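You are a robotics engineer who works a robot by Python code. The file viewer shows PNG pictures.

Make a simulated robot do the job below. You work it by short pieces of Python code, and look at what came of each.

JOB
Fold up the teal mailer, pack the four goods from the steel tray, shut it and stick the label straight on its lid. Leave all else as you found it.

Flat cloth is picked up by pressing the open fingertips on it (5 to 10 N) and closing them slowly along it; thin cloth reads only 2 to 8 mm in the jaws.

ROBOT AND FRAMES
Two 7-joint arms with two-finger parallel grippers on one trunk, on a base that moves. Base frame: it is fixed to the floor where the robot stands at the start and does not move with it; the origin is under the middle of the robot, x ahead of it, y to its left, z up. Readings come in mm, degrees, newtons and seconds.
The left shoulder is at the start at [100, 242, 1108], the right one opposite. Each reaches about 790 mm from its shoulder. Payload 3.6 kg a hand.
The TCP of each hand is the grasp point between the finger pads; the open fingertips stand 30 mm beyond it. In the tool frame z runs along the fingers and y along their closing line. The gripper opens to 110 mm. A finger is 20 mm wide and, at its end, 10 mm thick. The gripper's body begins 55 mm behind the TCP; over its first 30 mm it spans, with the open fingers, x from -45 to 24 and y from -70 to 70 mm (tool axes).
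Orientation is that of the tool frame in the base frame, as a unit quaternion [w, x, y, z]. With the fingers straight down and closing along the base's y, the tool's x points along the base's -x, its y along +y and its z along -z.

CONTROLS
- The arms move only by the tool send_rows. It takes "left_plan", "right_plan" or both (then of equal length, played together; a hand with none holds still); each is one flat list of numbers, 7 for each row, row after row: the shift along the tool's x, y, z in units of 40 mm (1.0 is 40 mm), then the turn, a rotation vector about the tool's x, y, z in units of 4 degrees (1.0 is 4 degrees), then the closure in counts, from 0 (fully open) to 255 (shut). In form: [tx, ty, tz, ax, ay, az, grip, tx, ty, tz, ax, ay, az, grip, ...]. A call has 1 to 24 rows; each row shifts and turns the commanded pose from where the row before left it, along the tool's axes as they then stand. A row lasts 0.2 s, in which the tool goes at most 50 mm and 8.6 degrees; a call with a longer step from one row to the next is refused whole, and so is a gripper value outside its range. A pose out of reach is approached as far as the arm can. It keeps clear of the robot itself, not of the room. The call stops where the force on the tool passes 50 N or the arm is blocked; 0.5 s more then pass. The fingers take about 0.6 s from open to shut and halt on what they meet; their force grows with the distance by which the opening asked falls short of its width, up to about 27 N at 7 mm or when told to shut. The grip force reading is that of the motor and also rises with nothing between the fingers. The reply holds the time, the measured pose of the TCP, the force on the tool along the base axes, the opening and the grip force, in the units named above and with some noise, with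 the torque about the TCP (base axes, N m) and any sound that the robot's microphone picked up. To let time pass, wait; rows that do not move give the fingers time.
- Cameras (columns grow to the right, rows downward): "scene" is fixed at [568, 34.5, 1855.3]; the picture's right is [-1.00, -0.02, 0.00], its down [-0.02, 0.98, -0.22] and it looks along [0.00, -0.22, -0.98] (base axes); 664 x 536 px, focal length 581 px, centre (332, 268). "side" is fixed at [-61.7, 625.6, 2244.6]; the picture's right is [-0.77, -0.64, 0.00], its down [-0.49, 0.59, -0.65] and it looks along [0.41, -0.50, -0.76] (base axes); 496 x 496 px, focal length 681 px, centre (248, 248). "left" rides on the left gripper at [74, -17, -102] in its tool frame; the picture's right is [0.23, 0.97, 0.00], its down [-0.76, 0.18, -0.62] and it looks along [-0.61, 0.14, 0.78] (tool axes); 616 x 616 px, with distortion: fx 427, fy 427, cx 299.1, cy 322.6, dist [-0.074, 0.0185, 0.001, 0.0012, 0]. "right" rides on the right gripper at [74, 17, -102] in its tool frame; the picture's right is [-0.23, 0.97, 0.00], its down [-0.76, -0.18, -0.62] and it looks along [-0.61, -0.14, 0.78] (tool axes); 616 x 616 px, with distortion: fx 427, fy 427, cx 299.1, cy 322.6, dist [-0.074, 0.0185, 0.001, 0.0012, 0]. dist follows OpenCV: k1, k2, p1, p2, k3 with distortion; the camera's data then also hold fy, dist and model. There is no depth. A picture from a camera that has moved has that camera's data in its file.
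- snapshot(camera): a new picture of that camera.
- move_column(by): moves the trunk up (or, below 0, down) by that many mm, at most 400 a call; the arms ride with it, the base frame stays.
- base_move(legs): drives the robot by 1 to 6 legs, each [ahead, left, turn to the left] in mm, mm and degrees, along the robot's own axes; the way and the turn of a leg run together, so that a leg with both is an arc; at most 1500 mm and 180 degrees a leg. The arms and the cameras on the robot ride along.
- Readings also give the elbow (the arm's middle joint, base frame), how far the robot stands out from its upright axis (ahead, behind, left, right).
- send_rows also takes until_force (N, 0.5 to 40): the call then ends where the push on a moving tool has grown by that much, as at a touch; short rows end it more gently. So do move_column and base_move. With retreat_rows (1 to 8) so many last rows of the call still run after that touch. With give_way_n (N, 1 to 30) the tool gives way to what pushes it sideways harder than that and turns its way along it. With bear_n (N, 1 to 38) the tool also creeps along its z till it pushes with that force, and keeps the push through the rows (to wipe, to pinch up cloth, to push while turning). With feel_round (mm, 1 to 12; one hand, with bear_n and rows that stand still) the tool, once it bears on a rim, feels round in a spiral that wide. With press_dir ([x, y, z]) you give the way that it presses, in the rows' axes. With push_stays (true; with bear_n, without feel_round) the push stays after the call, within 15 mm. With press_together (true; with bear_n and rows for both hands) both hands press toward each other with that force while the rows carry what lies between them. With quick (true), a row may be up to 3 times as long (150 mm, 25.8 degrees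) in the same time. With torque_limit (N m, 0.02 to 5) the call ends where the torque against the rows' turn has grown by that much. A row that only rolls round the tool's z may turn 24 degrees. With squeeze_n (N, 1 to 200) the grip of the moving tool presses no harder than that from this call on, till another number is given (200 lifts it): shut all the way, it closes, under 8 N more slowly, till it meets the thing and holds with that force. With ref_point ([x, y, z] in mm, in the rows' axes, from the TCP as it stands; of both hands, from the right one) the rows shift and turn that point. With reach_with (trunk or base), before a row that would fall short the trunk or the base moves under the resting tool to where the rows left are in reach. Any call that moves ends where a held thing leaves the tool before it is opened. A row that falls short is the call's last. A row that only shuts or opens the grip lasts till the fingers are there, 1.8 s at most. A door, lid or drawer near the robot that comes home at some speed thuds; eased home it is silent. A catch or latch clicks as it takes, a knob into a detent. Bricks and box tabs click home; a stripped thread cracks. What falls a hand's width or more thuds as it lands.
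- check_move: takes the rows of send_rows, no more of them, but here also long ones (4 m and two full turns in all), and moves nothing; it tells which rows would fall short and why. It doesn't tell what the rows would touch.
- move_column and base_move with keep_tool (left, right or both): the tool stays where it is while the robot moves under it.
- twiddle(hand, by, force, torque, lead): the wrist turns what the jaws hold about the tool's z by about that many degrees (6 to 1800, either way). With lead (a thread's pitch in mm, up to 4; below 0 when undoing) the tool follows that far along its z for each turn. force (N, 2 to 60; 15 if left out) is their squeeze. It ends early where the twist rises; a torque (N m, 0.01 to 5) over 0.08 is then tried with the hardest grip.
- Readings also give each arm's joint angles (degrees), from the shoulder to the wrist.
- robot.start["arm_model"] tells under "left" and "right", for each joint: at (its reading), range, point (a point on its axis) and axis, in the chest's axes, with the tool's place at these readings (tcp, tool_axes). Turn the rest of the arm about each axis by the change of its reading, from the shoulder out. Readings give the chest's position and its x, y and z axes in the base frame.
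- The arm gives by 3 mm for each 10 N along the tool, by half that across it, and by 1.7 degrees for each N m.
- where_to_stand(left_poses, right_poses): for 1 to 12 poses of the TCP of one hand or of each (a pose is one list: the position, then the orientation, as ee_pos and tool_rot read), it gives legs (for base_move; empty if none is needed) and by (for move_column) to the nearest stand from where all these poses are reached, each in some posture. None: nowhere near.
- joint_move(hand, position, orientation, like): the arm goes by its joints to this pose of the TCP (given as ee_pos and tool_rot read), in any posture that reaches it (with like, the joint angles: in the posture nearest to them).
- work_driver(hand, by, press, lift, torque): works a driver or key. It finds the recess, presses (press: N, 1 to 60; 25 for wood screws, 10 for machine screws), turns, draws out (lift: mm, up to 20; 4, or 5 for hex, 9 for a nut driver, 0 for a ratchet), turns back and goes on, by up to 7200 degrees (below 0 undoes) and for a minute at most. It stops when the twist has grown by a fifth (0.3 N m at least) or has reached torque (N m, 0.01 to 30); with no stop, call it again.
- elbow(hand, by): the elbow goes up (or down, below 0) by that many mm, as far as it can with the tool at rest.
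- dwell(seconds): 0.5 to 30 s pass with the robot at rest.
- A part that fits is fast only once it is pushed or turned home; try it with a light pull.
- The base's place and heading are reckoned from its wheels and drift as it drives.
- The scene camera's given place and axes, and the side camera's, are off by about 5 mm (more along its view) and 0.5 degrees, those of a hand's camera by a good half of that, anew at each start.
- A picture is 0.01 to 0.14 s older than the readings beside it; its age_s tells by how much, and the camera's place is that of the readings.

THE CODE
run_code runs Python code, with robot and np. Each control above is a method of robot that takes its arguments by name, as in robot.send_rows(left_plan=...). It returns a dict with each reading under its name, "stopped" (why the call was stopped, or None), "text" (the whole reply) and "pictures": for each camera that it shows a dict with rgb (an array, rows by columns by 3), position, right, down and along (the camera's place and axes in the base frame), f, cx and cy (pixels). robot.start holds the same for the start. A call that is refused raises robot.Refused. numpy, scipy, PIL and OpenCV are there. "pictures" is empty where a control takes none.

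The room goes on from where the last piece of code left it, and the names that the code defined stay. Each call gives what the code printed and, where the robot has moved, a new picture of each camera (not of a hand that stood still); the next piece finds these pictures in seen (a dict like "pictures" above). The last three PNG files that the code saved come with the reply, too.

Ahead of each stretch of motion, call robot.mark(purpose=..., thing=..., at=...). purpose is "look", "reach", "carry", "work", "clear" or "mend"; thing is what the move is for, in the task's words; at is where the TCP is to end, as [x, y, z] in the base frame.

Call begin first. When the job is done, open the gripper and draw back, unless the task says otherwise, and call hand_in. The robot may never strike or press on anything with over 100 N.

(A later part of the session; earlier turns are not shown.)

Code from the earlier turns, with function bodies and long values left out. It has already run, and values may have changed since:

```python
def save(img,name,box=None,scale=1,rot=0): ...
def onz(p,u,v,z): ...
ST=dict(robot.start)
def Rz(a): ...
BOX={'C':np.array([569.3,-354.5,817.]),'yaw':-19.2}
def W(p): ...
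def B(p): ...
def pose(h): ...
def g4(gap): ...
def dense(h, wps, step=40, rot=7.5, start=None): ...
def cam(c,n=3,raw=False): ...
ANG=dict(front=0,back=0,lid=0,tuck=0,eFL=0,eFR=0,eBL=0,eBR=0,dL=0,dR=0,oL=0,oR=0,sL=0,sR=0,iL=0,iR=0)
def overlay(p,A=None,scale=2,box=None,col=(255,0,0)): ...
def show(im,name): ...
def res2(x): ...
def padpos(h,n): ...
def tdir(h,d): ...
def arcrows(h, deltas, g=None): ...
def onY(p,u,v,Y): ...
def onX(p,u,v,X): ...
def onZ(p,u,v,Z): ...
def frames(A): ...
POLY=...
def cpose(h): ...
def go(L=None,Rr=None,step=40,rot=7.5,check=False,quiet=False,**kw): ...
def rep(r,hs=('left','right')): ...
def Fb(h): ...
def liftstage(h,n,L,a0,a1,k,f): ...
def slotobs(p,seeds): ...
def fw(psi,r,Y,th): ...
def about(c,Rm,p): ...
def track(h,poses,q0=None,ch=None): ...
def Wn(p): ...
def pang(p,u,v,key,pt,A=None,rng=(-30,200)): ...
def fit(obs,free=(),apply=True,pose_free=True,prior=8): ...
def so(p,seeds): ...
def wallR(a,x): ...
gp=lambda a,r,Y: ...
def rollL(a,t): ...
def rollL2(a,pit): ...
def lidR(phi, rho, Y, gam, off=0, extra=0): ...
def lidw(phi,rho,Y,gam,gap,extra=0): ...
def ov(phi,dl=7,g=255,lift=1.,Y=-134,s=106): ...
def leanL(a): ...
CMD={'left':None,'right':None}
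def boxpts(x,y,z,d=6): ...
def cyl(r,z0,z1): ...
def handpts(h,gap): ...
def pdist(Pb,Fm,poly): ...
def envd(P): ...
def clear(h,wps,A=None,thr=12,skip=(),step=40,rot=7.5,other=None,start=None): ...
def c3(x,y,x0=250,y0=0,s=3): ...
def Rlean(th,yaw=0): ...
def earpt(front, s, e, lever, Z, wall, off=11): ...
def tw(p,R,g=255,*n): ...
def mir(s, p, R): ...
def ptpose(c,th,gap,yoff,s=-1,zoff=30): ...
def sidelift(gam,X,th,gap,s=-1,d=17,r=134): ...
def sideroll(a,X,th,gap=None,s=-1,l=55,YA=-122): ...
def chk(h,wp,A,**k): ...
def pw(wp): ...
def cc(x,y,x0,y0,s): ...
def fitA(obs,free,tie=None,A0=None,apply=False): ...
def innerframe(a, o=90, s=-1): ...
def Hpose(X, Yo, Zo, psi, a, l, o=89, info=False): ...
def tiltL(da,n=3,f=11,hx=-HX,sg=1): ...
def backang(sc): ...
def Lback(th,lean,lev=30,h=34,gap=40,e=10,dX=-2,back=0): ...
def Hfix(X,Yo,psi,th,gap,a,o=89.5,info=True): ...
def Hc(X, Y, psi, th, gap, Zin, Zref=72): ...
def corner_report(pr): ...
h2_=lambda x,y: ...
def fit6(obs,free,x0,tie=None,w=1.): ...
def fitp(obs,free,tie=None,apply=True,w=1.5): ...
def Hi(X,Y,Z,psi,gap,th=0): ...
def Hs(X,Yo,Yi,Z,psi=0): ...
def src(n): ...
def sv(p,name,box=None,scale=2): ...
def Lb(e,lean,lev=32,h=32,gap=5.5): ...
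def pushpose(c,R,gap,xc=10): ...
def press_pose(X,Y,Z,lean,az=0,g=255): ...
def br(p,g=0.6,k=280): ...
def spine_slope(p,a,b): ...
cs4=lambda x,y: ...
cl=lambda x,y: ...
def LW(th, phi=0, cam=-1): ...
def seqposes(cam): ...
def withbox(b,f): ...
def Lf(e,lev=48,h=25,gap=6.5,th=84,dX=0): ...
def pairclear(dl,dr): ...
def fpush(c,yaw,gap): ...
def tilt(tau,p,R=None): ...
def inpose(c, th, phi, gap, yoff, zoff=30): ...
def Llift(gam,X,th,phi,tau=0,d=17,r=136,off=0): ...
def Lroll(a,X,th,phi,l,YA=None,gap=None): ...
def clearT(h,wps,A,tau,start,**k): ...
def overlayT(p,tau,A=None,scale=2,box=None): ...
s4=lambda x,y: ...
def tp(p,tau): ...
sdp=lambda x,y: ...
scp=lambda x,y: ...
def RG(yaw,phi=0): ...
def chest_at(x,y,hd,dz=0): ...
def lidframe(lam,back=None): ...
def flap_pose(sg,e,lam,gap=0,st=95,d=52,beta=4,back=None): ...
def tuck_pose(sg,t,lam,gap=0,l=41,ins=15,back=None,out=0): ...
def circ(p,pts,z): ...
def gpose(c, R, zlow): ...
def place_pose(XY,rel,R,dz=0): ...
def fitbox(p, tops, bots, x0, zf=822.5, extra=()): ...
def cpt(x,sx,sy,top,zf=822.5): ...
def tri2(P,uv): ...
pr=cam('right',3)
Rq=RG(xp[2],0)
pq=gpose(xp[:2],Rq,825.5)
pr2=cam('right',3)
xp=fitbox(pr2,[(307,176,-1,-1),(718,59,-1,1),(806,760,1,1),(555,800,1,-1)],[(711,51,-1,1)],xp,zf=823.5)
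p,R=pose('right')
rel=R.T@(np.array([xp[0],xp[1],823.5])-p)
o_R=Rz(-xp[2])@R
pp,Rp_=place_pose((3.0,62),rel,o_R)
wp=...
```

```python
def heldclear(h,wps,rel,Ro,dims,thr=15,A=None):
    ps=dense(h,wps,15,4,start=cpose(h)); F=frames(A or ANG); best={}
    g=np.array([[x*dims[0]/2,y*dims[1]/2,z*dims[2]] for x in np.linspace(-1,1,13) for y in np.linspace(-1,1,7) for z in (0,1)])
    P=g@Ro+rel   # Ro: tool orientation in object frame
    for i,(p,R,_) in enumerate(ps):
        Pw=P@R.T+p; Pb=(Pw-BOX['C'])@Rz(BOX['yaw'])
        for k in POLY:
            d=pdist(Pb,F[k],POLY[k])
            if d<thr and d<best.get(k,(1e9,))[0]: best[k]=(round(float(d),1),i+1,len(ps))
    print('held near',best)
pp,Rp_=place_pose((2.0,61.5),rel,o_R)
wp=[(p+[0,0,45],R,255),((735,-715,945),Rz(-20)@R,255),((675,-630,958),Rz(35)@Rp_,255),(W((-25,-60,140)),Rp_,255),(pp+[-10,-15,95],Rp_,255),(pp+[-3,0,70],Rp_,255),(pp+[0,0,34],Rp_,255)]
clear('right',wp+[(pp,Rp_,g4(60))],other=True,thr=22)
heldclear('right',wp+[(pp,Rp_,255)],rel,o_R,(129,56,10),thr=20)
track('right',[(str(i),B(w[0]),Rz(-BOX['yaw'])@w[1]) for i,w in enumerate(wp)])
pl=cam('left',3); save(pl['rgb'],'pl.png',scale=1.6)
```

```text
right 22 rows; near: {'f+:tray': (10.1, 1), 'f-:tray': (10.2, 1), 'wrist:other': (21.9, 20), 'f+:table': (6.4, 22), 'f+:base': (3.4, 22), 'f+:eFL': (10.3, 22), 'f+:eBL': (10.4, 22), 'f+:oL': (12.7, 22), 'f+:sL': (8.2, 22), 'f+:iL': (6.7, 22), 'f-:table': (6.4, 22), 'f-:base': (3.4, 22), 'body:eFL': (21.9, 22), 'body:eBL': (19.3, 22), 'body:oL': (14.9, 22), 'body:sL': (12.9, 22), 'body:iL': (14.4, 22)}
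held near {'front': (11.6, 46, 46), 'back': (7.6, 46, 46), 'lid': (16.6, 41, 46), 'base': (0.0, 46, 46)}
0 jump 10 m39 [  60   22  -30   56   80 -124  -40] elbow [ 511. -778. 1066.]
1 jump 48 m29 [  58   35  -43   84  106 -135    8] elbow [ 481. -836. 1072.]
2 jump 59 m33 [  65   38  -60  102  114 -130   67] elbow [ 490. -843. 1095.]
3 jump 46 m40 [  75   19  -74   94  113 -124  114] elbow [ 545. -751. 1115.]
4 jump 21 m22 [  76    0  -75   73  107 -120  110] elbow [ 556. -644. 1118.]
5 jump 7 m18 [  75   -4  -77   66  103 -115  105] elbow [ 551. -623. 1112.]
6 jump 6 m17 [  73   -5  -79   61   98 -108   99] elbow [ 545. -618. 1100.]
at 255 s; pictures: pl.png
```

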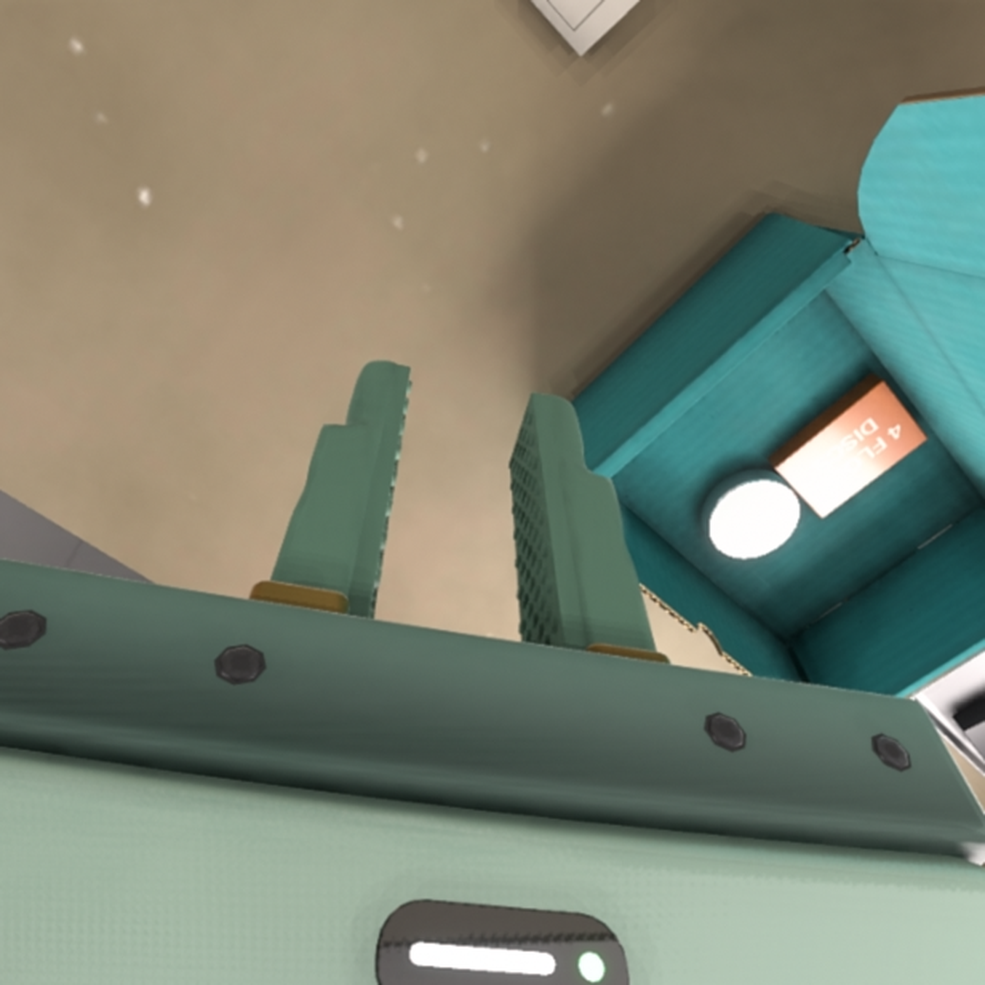

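```python
go(Rr=wp,check=True)
robot.mark(purpose='carry',thing='purple cloth pack',at=[float(v) for v in pp])
r=go(Rr=wp)
print(pose('right')[0]-pp,ST['right_elbow'])
pr=cam('right',3); pl=cam('left',3)
show(overlay(pr,ANG,1.6) if False else br(pr),'pr.png'); save(br(pl),'pl.png',scale=1.6)
```

```text
21 rows: every row is in reach
t 259.7 stopped: None
right Btcp [ 1.6 62.1 69.7] tip [ 1.4 62.  39.7] z [-0. -0. -1.] x [-1.    0.01  0.  ] F [ 0.3 -0.7 -0.1] M [-0.01 -0.02  0.03] gap 56.2 27.4 q [  66   -7  -69   61   91 -117  100]
  > stops so far: 1, the hardest at 54 N
[-0.85  1.9  34.2 ] [530.7, -607.7, 1077.0]
at 260 s; pictures: scene, right, side, pr.png, pl.png
```

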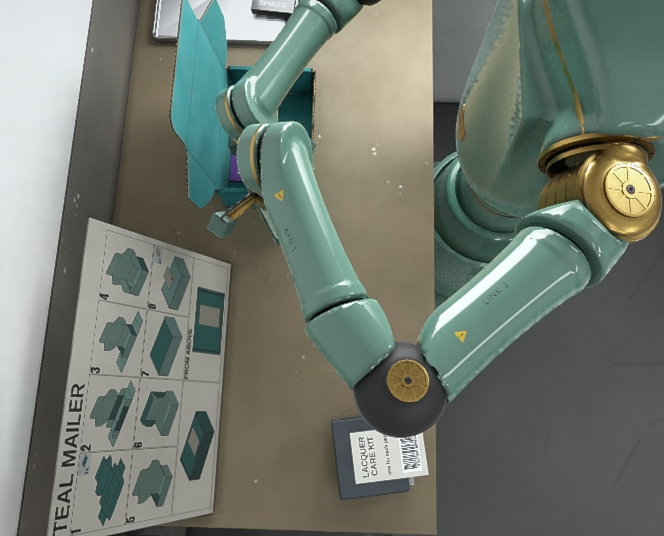

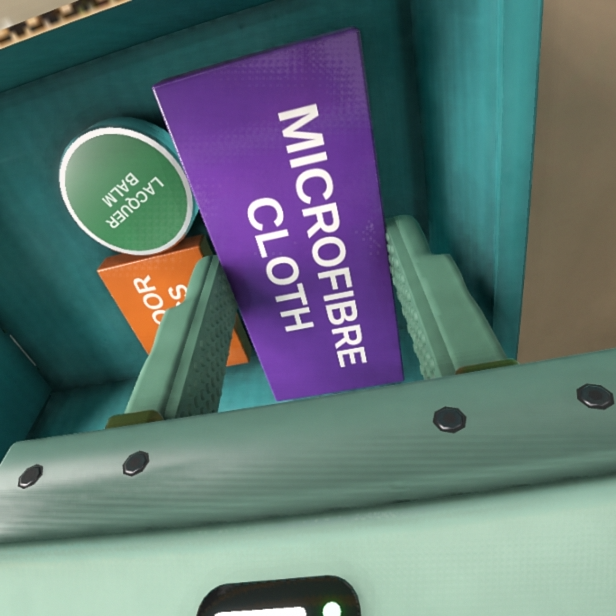

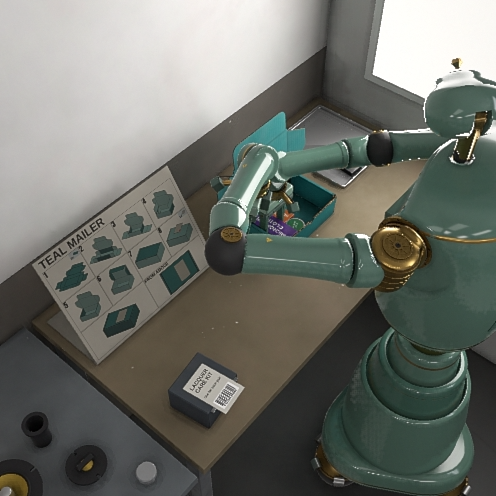

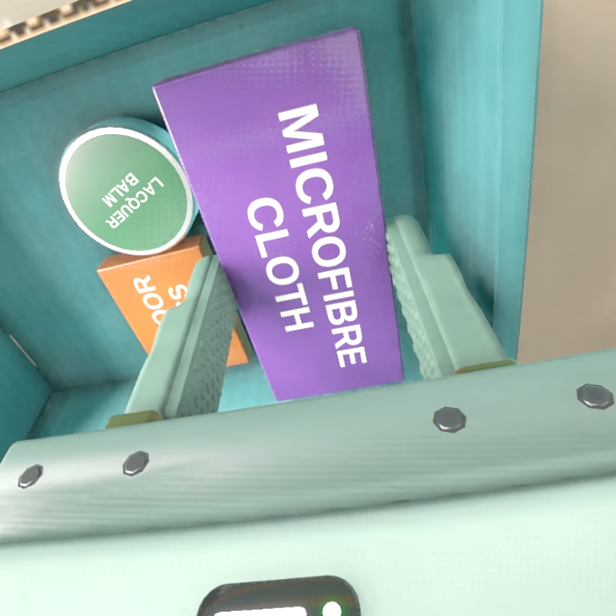

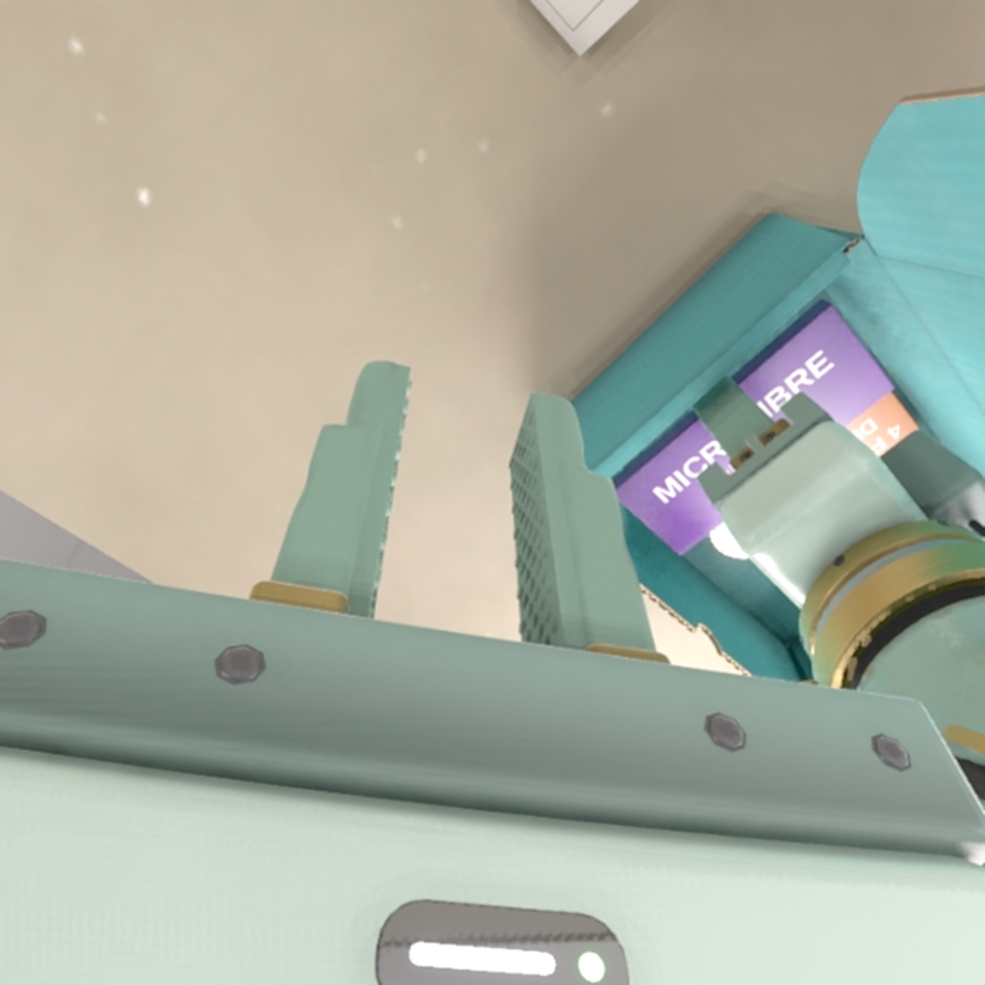

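```python
for nm,uv,Z in [('or tl',(97,271),12),('or tr',(199,250),12),('or br',(228,367),12),('tin r',(193,200),18),('tin l',(60,180),18),('tin t',(115,126),18),('tin b',(140,255),18),('floor back',(51,390),2),('wall L',(412,60),2),('wall L',(425,200),2)]:
    print(nm,onZ(pr,*uv,Z))
```

```text
or tl [  0.61 -33.27  12.  ]
or tr [ 1.97 15.21 12.  ]
or br [70.    3.95 12.  ]
tin r [-21.43  23.35  18.  ]
tin l [-41.51 -22.43  18.  ]
tin t [-53.41   7.14  18.  ]
tin b [-4.65 -7.23 18.  ]
floor back [  73.08 -112.3     2.  ]
wall L [-46.34 110.81   2.  ]
wall L [  6.55 111.4    2.  ]
at 260 s; pictures: none, as the robot has not moved
```

```python
CMD['right']=None
r=go(Rr=[(pp+[0,0,7],Rp_,255)],quiet=True)
r=go(Rr=[(pp+[0,0,-5],Rp_,255,2)],until_force=4)
print(pose('right')[0]-pp)
```

```text
t 261.4 stopped: stopped in row 2 (right hand): the force on the tool changed by as much as was asked; the commanded pose now lies on the row's line, as far along as the tool got
right Btcp [ 4.4 57.5 35.1] tip [ 4.2 57.3  5.1] z [-0.01 -0.01 -1.  ] x [-1.    0.01  0.01] F [ 0.2 -0.1  0.8] M [-0.02  0.04  0.  ] gap 56.2 27.4 q [  64   -8  -70   56   86 -110   94]
  > stops so far: 1, the hardest at 54 N
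[ 1.95 -2.7  -0.4 ]
at 261 s; pictures: scene, right, side
```

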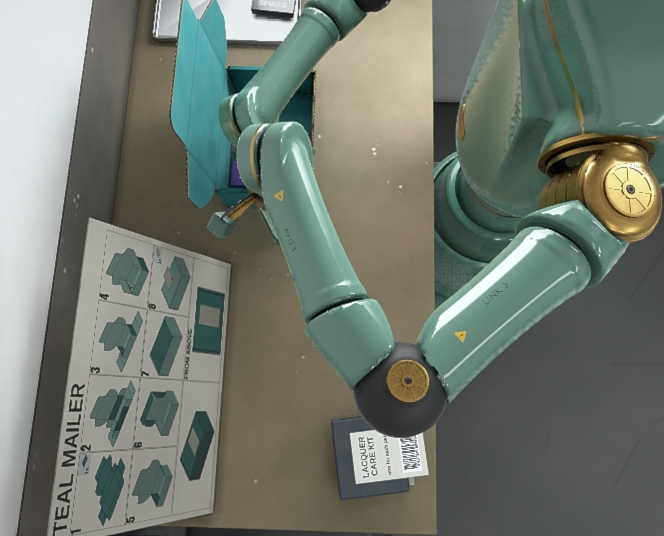

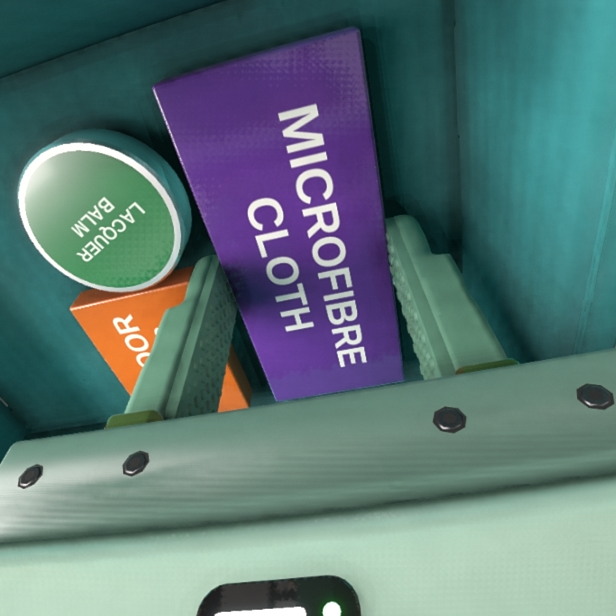

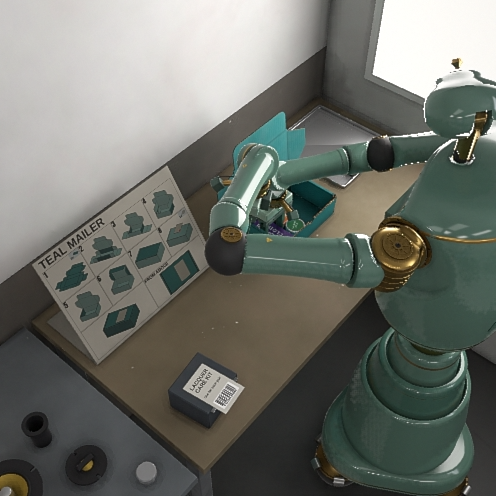

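```python
p,R=pose('right')
print(onz(pr2,*h2_(965,418),837.5),onz(pr2,*h2_(935,381),823.5))
Rk=RG(-4.6,0); pk=gpose((701.5,-736.2),Rk,826)
wp1=[(p,R,g4(61),2),(p+[-2,0,45],R,g4(61)),(p+[-8,-18,92],R,g4(61))]
wp2=[(W((-8,-60,142)),R,g4(64)),((698,-620,950),Rk,g4(65)),(pk+[0,0,52],Rk,g4(65))]
clear('right',wp1+wp2,other=True,thr=18)
track('right',[(str(i),B(w[0]),Rz(-BOX['yaw'])@w[1]) for i,w in enumerate(wp1+wp2+[(pk,Rk,0)])])
go(Rr=wp1+wp2+[(pk,Rk,0)],check=True)
```

```text
[ 740.2  -762.87  837.5 ] [ 740.52 -763.42  823.5 ]
right 17 rows; near: {'f+:table': (5.8, 2), 'f+:base': (2.8, 2), 'f-:table': (6.1, 1), 'f-:base': (3.1, 1), 'body:eBL': (18.0, 2), 'body:oL': (14.3, 2), 'body:sL': (12.5, 2), 'body:iL': (13.8, 1), 'f+:eFL': (12.6, 2), 'f+:eBL': (12.4, 2), 'f+:oL': (14.7, 2), 'f+:sL': (10.1, 2), 'f+:iL': (8.7, 2)}
0 jump 2 m15 [  65   -7  -72   56   87 -109   94] elbow [ 527. -605. 1069.]
1 jump 10 m18 [  72   -5  -76   63   98 -113  101] elbow [ 544. -619. 1097.]
2 jump 10 m23 [  78    1  -78   72  108 -117  108] elbow [ 558. -648. 1125.]
3 jump 18 m41 [  79   19  -79   90  113 -118  109] elbow [ 551. -747. 1136.]
4 jump 17 m47 [  73   37  -72   95  111 -117   98] elbow [ 507. -837. 1124.]
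5 jump 21 m53 [  67   49  -69   91  105 -106   76] elbow [ 457. -890. 1119.]
6 jump 8 m58 [ 63  47 -71  86  98 -98  71] elbow [ 456. -881. 1098.]
19 rows: every row is in reach
at 261 s; pictures: scene, side
```

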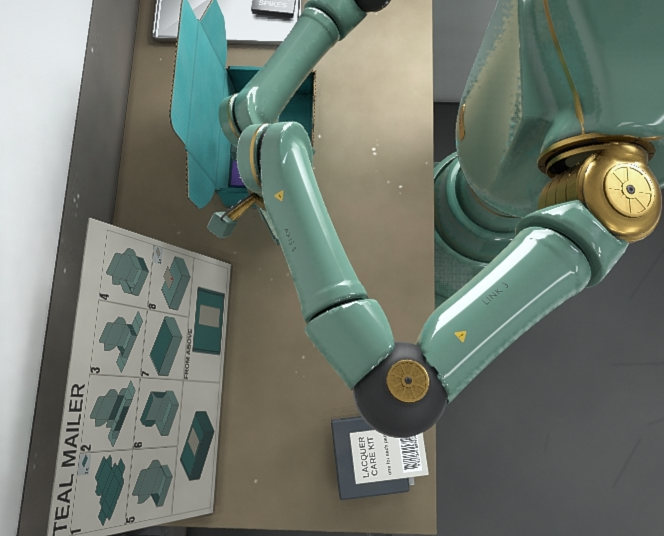

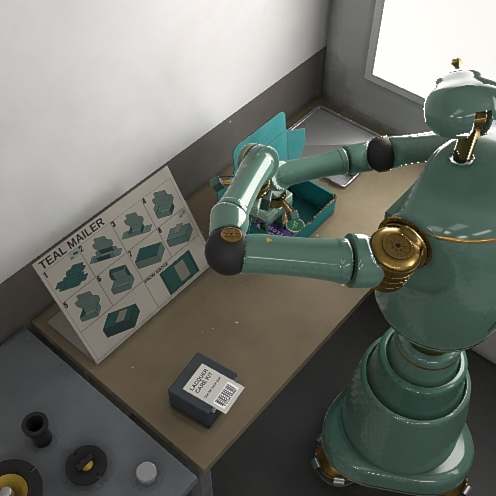

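```python
robot.mark(purpose='clear',thing='purple cloth pack',at=[float(v) for v in wp1[-1][0]])
r=go(Rr=wp1,quiet=True); print(r['stopped'],ST['right_elbow'])
robot.mark(purpose='reach',thing='black box of floor spikes',at=[float(v) for v in pk])
if not r['stopped']:
    r=go(Rr=wp2[:2],quiet=True); print(ST['right_elbow'],ST['right_joint angles'])
    if ST['right_elbow'][1]>-828:
        r=go(Rr=wp2[2:]); print(ST['right_elbow'])
pr=cam('right',3); save(pr['rgb'],'pr.png',scale=2)
```

```text
None [546.9, -637.1, 1096.5]
[501.3, -824.2, 1087.9] [64.8, 33.3, -59.6, 94.9, 110.5, -128.2, 101.2]
t 266.4 stopped: None
right Btcp [  11.6 -304.7   87.3] tip [  11.6 -304.4   57.3] z [-0.    0.01 -1.  ] x [-1.    0.07  0.  ] F [ 0.2 -0.2 -0.2] M [0.05 0.01 0.  ] gap 65.1 0.0 q [  54   44  -48   91  102 -122   79]
  > stops so far: 1, the hardest at 54 N
[446.3, -873.2, 1072.2]
at 266 s; pictures: scene, right, side, pr.png
```

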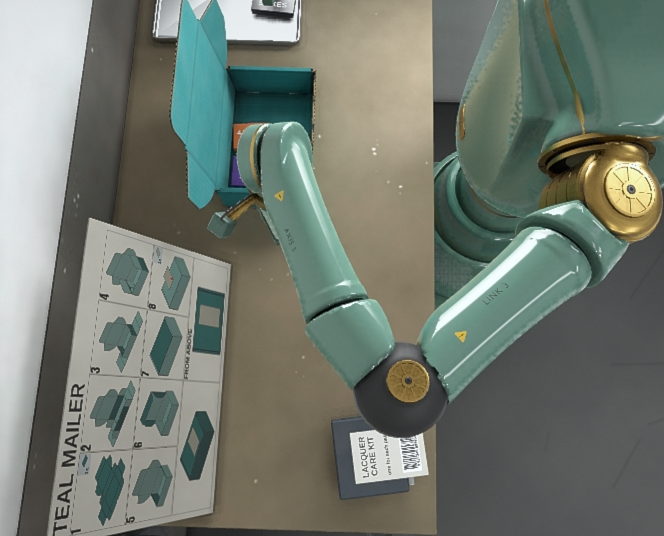

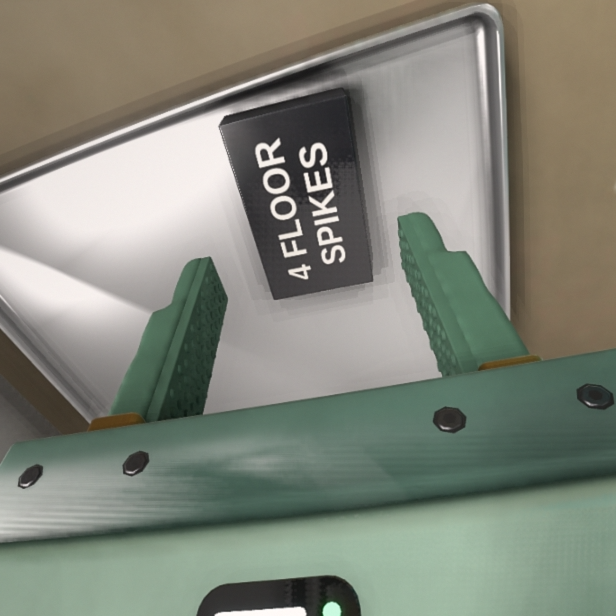

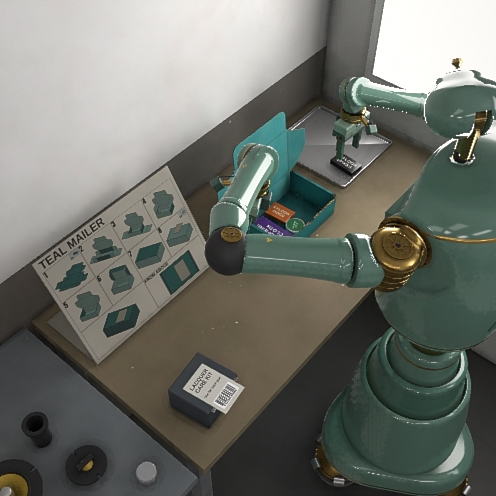

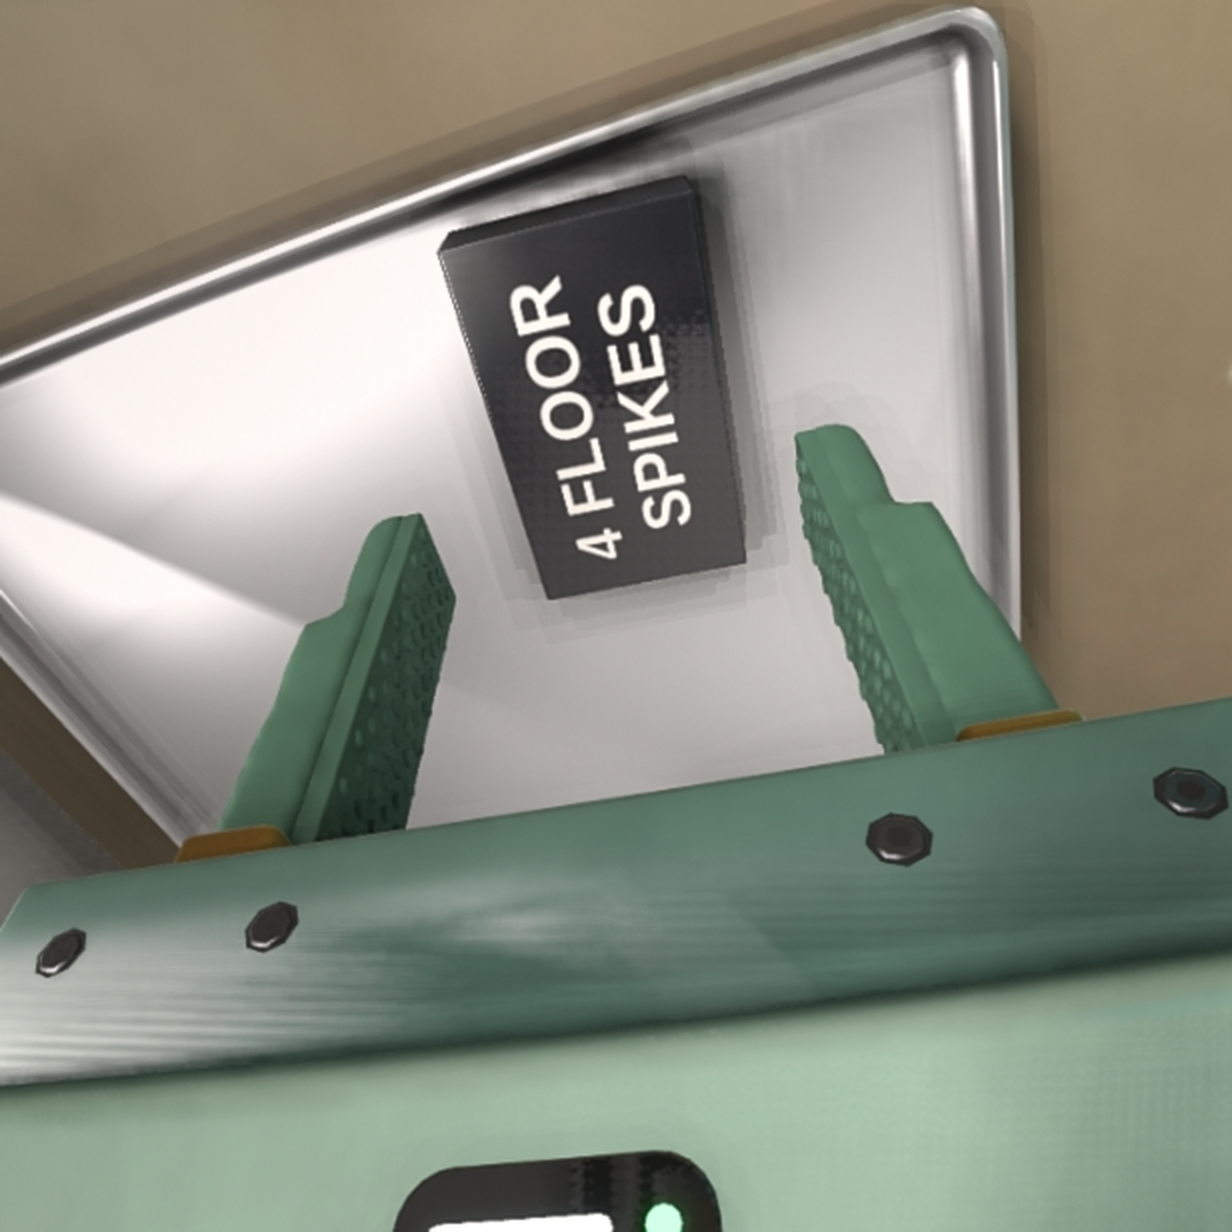

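```python
xk=fitbox(pr,[(439,252,-1,-1),(696,196,-1,1),(746,563,1,1),(548,600,1,-1)],[(451,232,-1,-1),(686,176,-1,1)],[701.5,-736.2,-4.6,84,49,14],zf=823.5)
Rk=RG(xk[2],0); pk=gpose(xk[:2],Rk,826); print(pk)
assert np.linalg.norm(xk[:2]-[701.5,-736.2])<7
CMD['right']=None
r=go(Rr=[(pk+[0,0,9],Rk,g4(65),2)],quiet=True); print(pose('right')[0]-pk,ST['right_elbow'],ST['right_force'])
e=pose('right')[0]-pk
if not r['stopped'] and abs(e[1])<5:
    CMD['right']=None
    r=go(Rr=[(pk,Rk,g4(65),1),(pk,Rk,255,2)]); print(pose('right')[0]-pk)
pr2=cam('right',3); save(pr2['rgb'],'pr.png',scale=2)
```

```text
[ 700.5 -737.7   -5.3   81.6   48.4   17.6] [ 0.1  0.8 -0.5 -1.2  0.   0.4 -0.7 -0.2  0.6  0.1  0.4  0.2]
[ 700.51 -737.68  856.  ]
[1.09 0.88 7.1 ] [440.0, -862.1, 1055.0] [0.3, 0.3, -0.3]
t 269.1 stopped: None
right Btcp [  11.  -306.1   33.9] tip [  11.  -306.2    3.9] z [-0.   -0.01 -1.  ] x [-1.    0.09  0.  ] F [-0.1  0.4 -0.8] M [-0.03 -0.01 -0.02] gap 49.3 27.0 q [  48   41  -48   86   93 -114   73]
  > stops so far: 1, the hardest at 54 N
[ 0.89 -0.82 -0.8 ]
at 269 s; pictures: scene, right, side, pr.png
```

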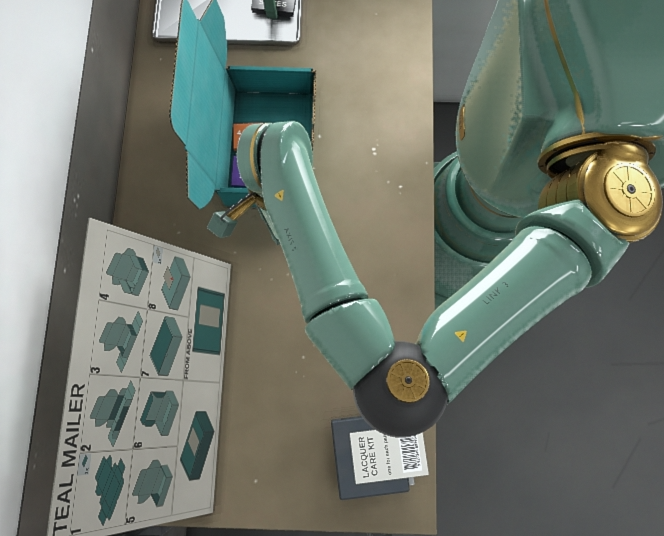

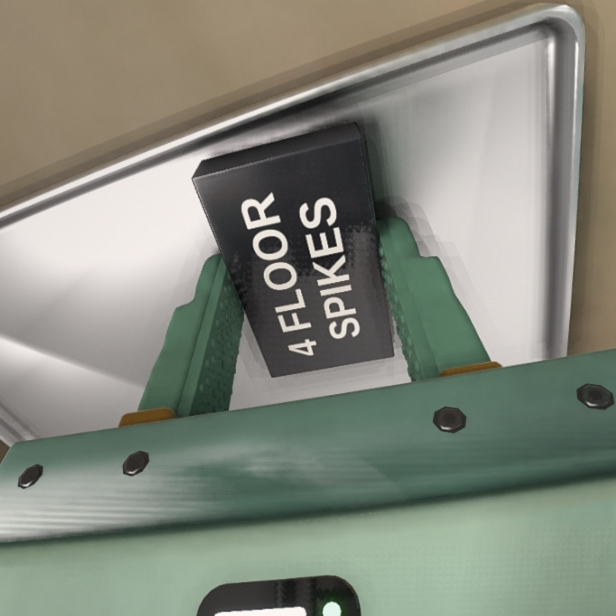

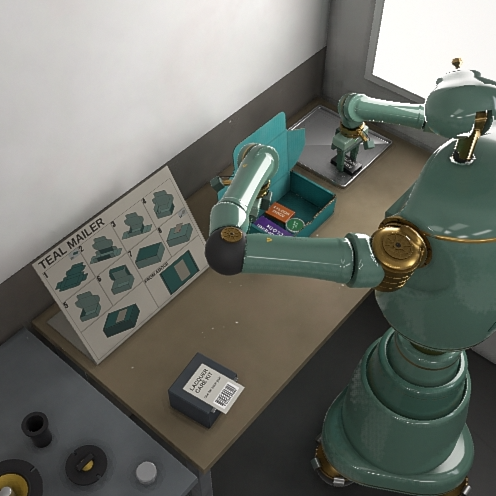

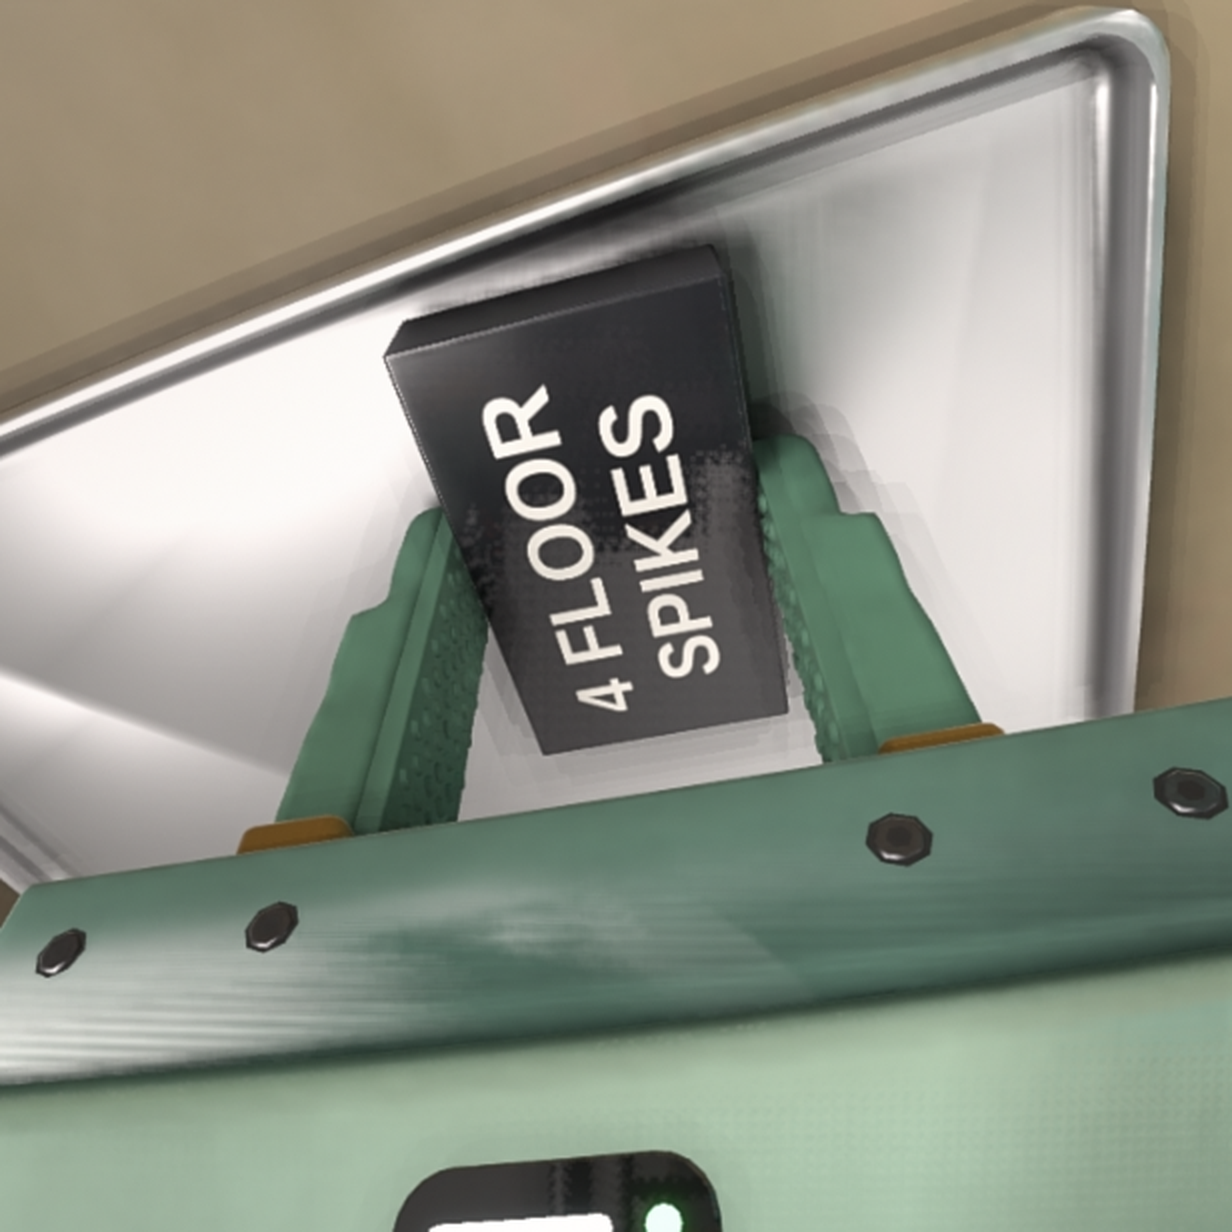

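```python
xk=fitbox(pr2,[(384,358,-1,-1),(724,276,-1,1),(789,713,1,1),(543,755,1,-1)],[(404,321,-1,-1),(711,244,-1,1)],xk,zf=823.5)
p,R=pose('right'); rel=R.T@(np.array([xk[0],xk[1],823.5])-p); o_R=Rz(-xk[2])@R
pp,Rp_=place_pose((-13,-68),rel,o_R); print(rel,B(pp))
wp=[(p+[0,8,45],R,255),((695,-680,945),R,255),((688,-600,958),Rp_,255),(pp+[0,-12,98],Rp_,255),(pp+[0,3,75],Rp_,255),(pp+[0,2,36],Rp_,255)]
clear('right',wp+[(pp,Rp_,g4(53))],other=True,thr=15)
heldclear('right',wp+[(pp,Rp_,255)],rel,o_R,(83,49,17),thr=20)
go(Rr=wp,check=True)
```

```text
[ 699.7 -739.1   -5.3   81.9   48.4   16.5] [-0.2  0.4 -0.  -0.8 -0.3  0.1 -0.2 -0.   0.6  0.3  0.1  0.1]
[ 1.62 -0.6  31.71] [-11.32 -67.22  33.7 ]
right 13 rows; near: {'f+:tray': (9.8, 1), 'f-:tray': (9.8, 1), 'f+:table': (4.5, 13), 'f+:base': (1.5, 13), 'f-:table': (4.8, 13), 'f-:base': (1.8, 13), 'f-:eFR': (6.7, 13), 'f-:eBR': (10.9, 13), 'f-:oR': (9.2, 13), 'f-:sR': (4.8, 13), 'f-:iR': (3.2, 13), 'body:oR': (13.7, 13), 'body:sR': (11.4, 13), 'body:iR': (12.8, 13)}
held near {'sR': (20.0, 21, 28), 'iR': (19.5, 21, 28), 'base': (0.0, 28, 28), 'front': (19.6, 28, 28)}
12 rows: every row is in reach
at 269 s; pictures: scene, side
```

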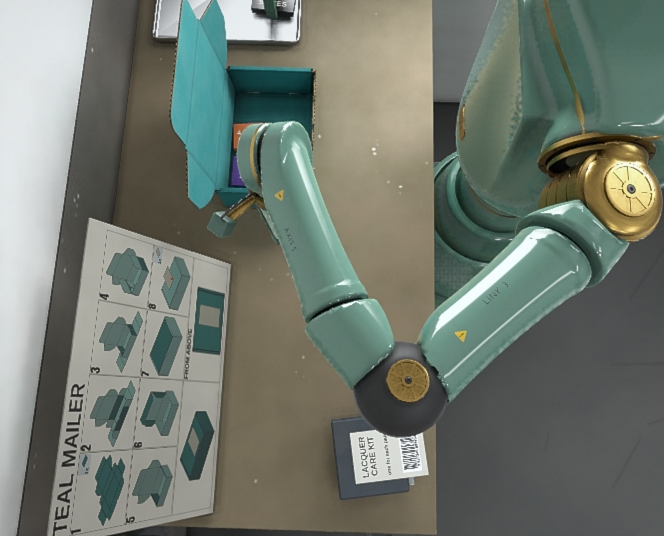

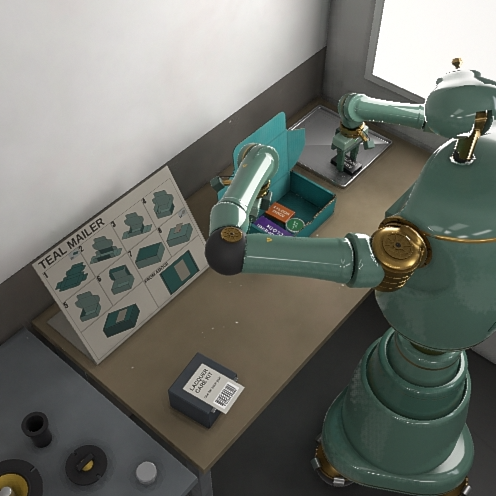

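```python
robot.mark(purpose='carry',thing='black box of floor spikes',at=[float(v) for v in pp])
wp[-1]=(pp+[0,2,30],Rp_,255)
r=go(Rr=wp); print(pose('right')[0]-pp,ST['right_elbow'])
pr=cam('right',3); save(br(pr),'pr.png',scale=2)
```

```text
t 272.1 stopped: None
right Btcp [-11.2 -66.7  63.1] tip [-11.4 -67.1  33.1] z [-0.   -0.01 -1.  ] x [-1.    0.01  0.  ] F [ 0.3 -0.2 -0.6] M [0.03 0.01 0.02] gap 49.3 26.3 q [  60   16  -65   86   96 -124  104]
  > stops so far: 1, the hardest at 54 N
[ 0.09  0.49 29.4 ] [515.1, -731.9, 1046.4]
at 272 s; pictures: scene, right, side, pr.png
```

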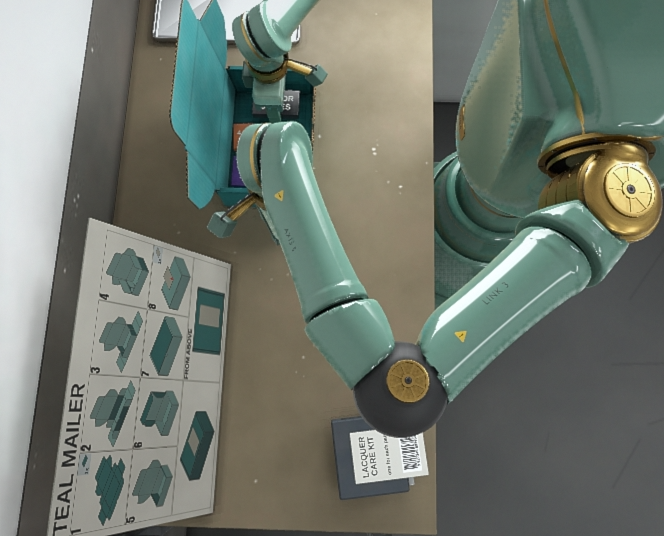

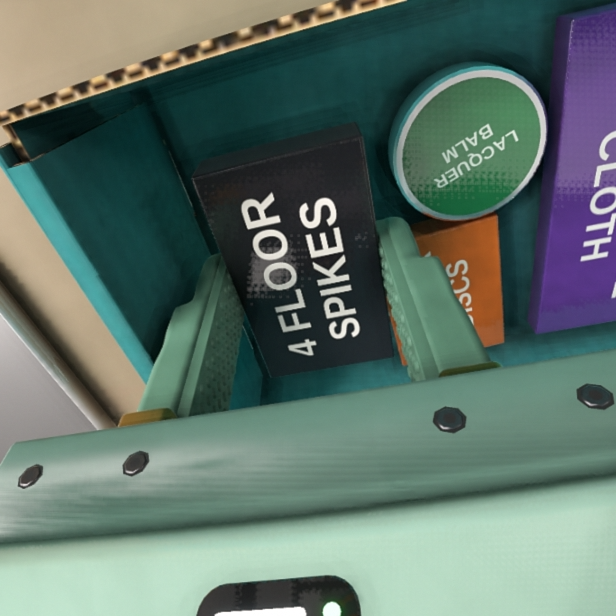

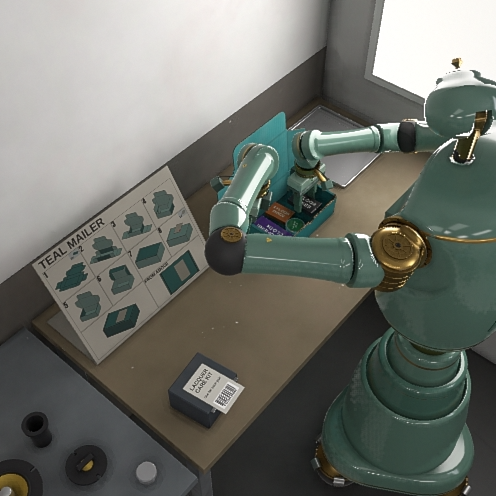

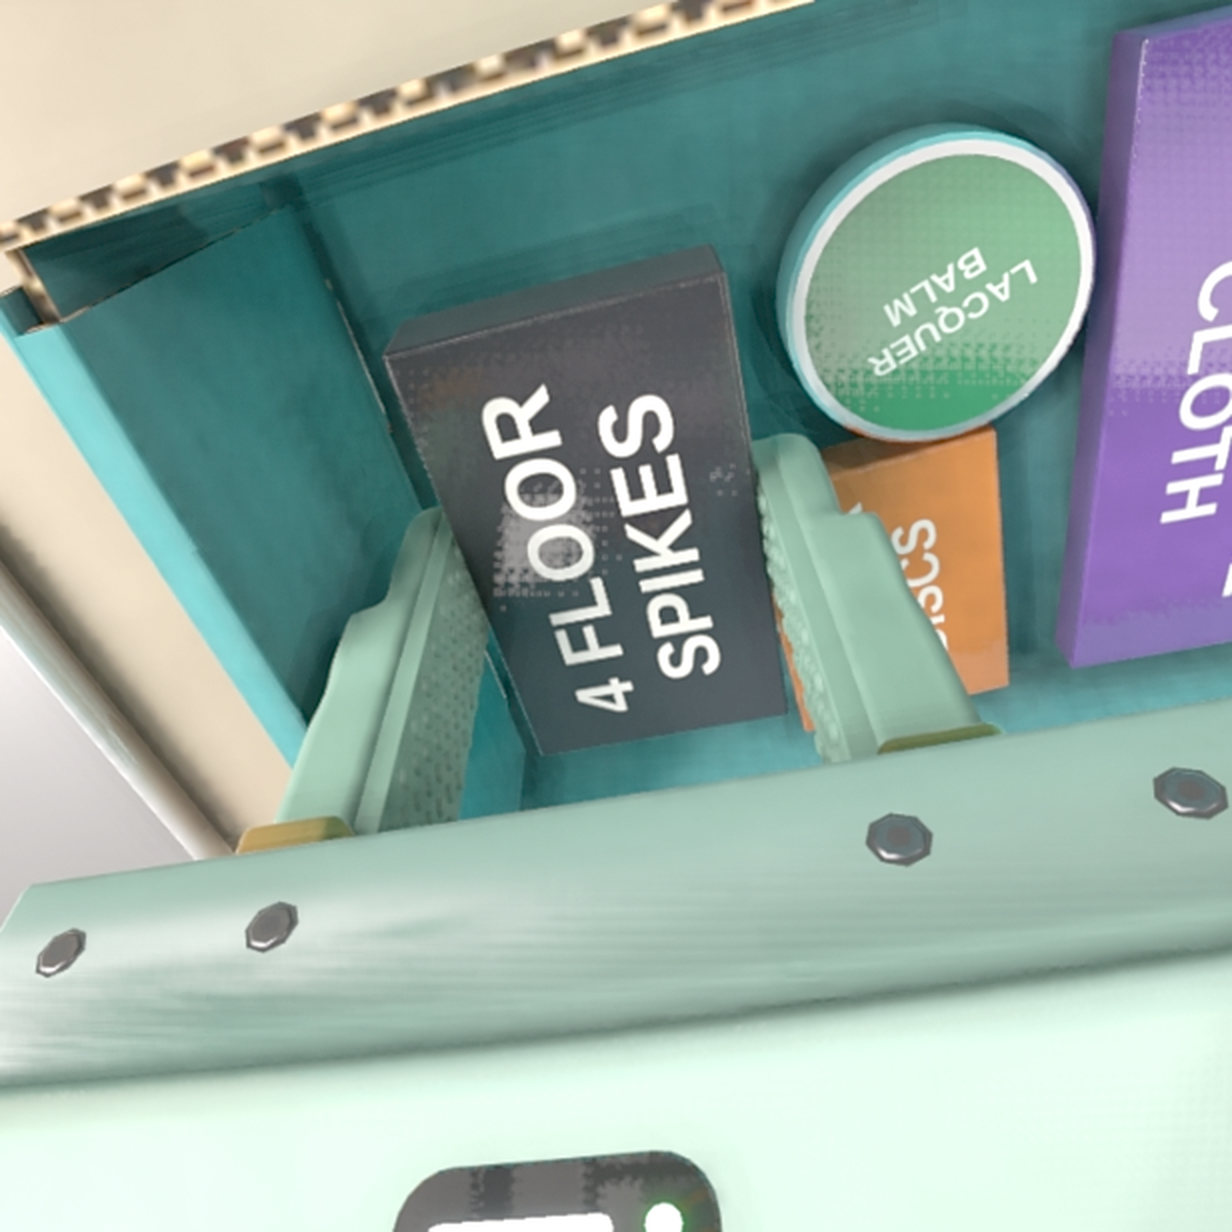

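```python
for nm,uv,Z in [('tin',(790,320),18),('tin',(800,380),18),('tin',(845,425),18),('tin bottom',(778,305),2),('floor R',(330,282),2),('floor R',(385,412),2),('spine in',(62,322),77),('spine in',(305,715),77)]:
    print(nm,onZ(pr,*h2_(*uv),Z))
CMD['right']=None
r=go(Rr=[(pp+[0,0,16],Rp_,255)],quiet=True,until_force=5); print(pose('right')[0]-pp, r['stopped'])
e=pose('right')[0]-pp
if not r['stopped']:
    CMD['right']=None
    r=go(Rr=[(pp+[0,0,-5],Rp_,255,2)],until_force=4)
print(pose('right')[0]-pp)
```

```text
tin [-32.97 -30.35  18.  ]
tin [-21.9  -29.83  18.  ]
tin [-11.4  -22.65  18.  ]
tin bottom [-30.58 -30.18   2.  ]
floor R [ -54.95 -110.28    2.  ]
floor R [ -28.24 -110.12    2.  ]
spine in [ -72.84 -111.66   77.  ]
spine in [ -14.61 -111.37   77.  ]
[ 0.09  0.89 16.3 ] None
t 274.7 stopped: stopped in row 2 (right hand): the force on the tool changed by as much as was asked; the commanded pose now lies on the row's line, as far along as the tool got
right Btcp [ -9.6 -66.9  34.8] tip [ -9.7 -67.    4.8] z [-0. -0. -1.] x [-1.    0.01  0.  ] F [-0.1  0.5 -2.1] M [0.02 0.02 0.04] gap 49.3 27.1 q [  56   15  -65   83   90 -119   98]
  > stops so far: 1, the hardest at 54 N
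[1.69 0.29 1.1 ]
at 275 s; pictures: scene, right, side
```

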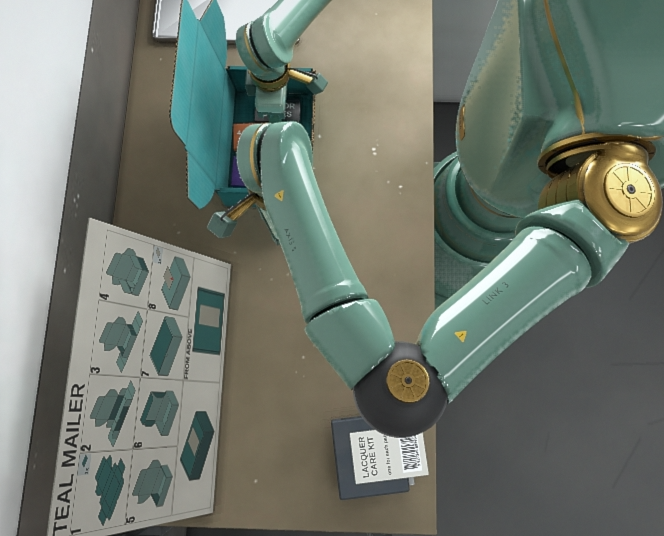

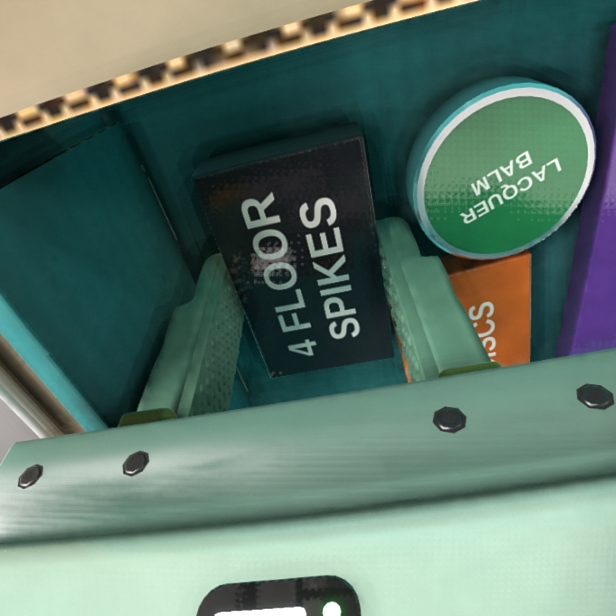

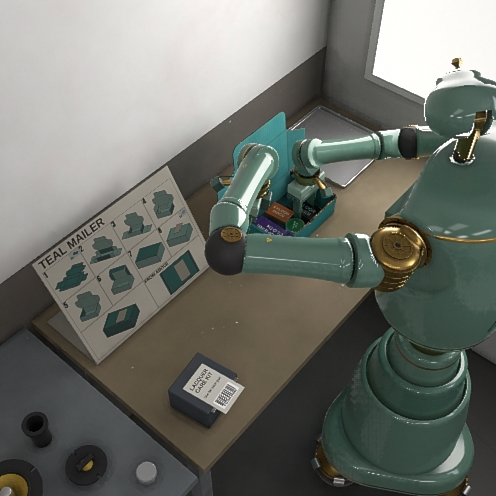

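```python
ps=cam('scene',8); pd_=cam('side',8)
save(ps['rgb'],'sheet.png',box=(50,215,235,536),scale=4,rot=-90)
show(overlay(pd_,ANG,6,(205,95,355,250)),'side.png')
show(overlay(ps,ANG,4,(150,0,340,240)),'scene.png')
```

```text
at 275 s; pictures: sheet.png, side.png, scene.png
```

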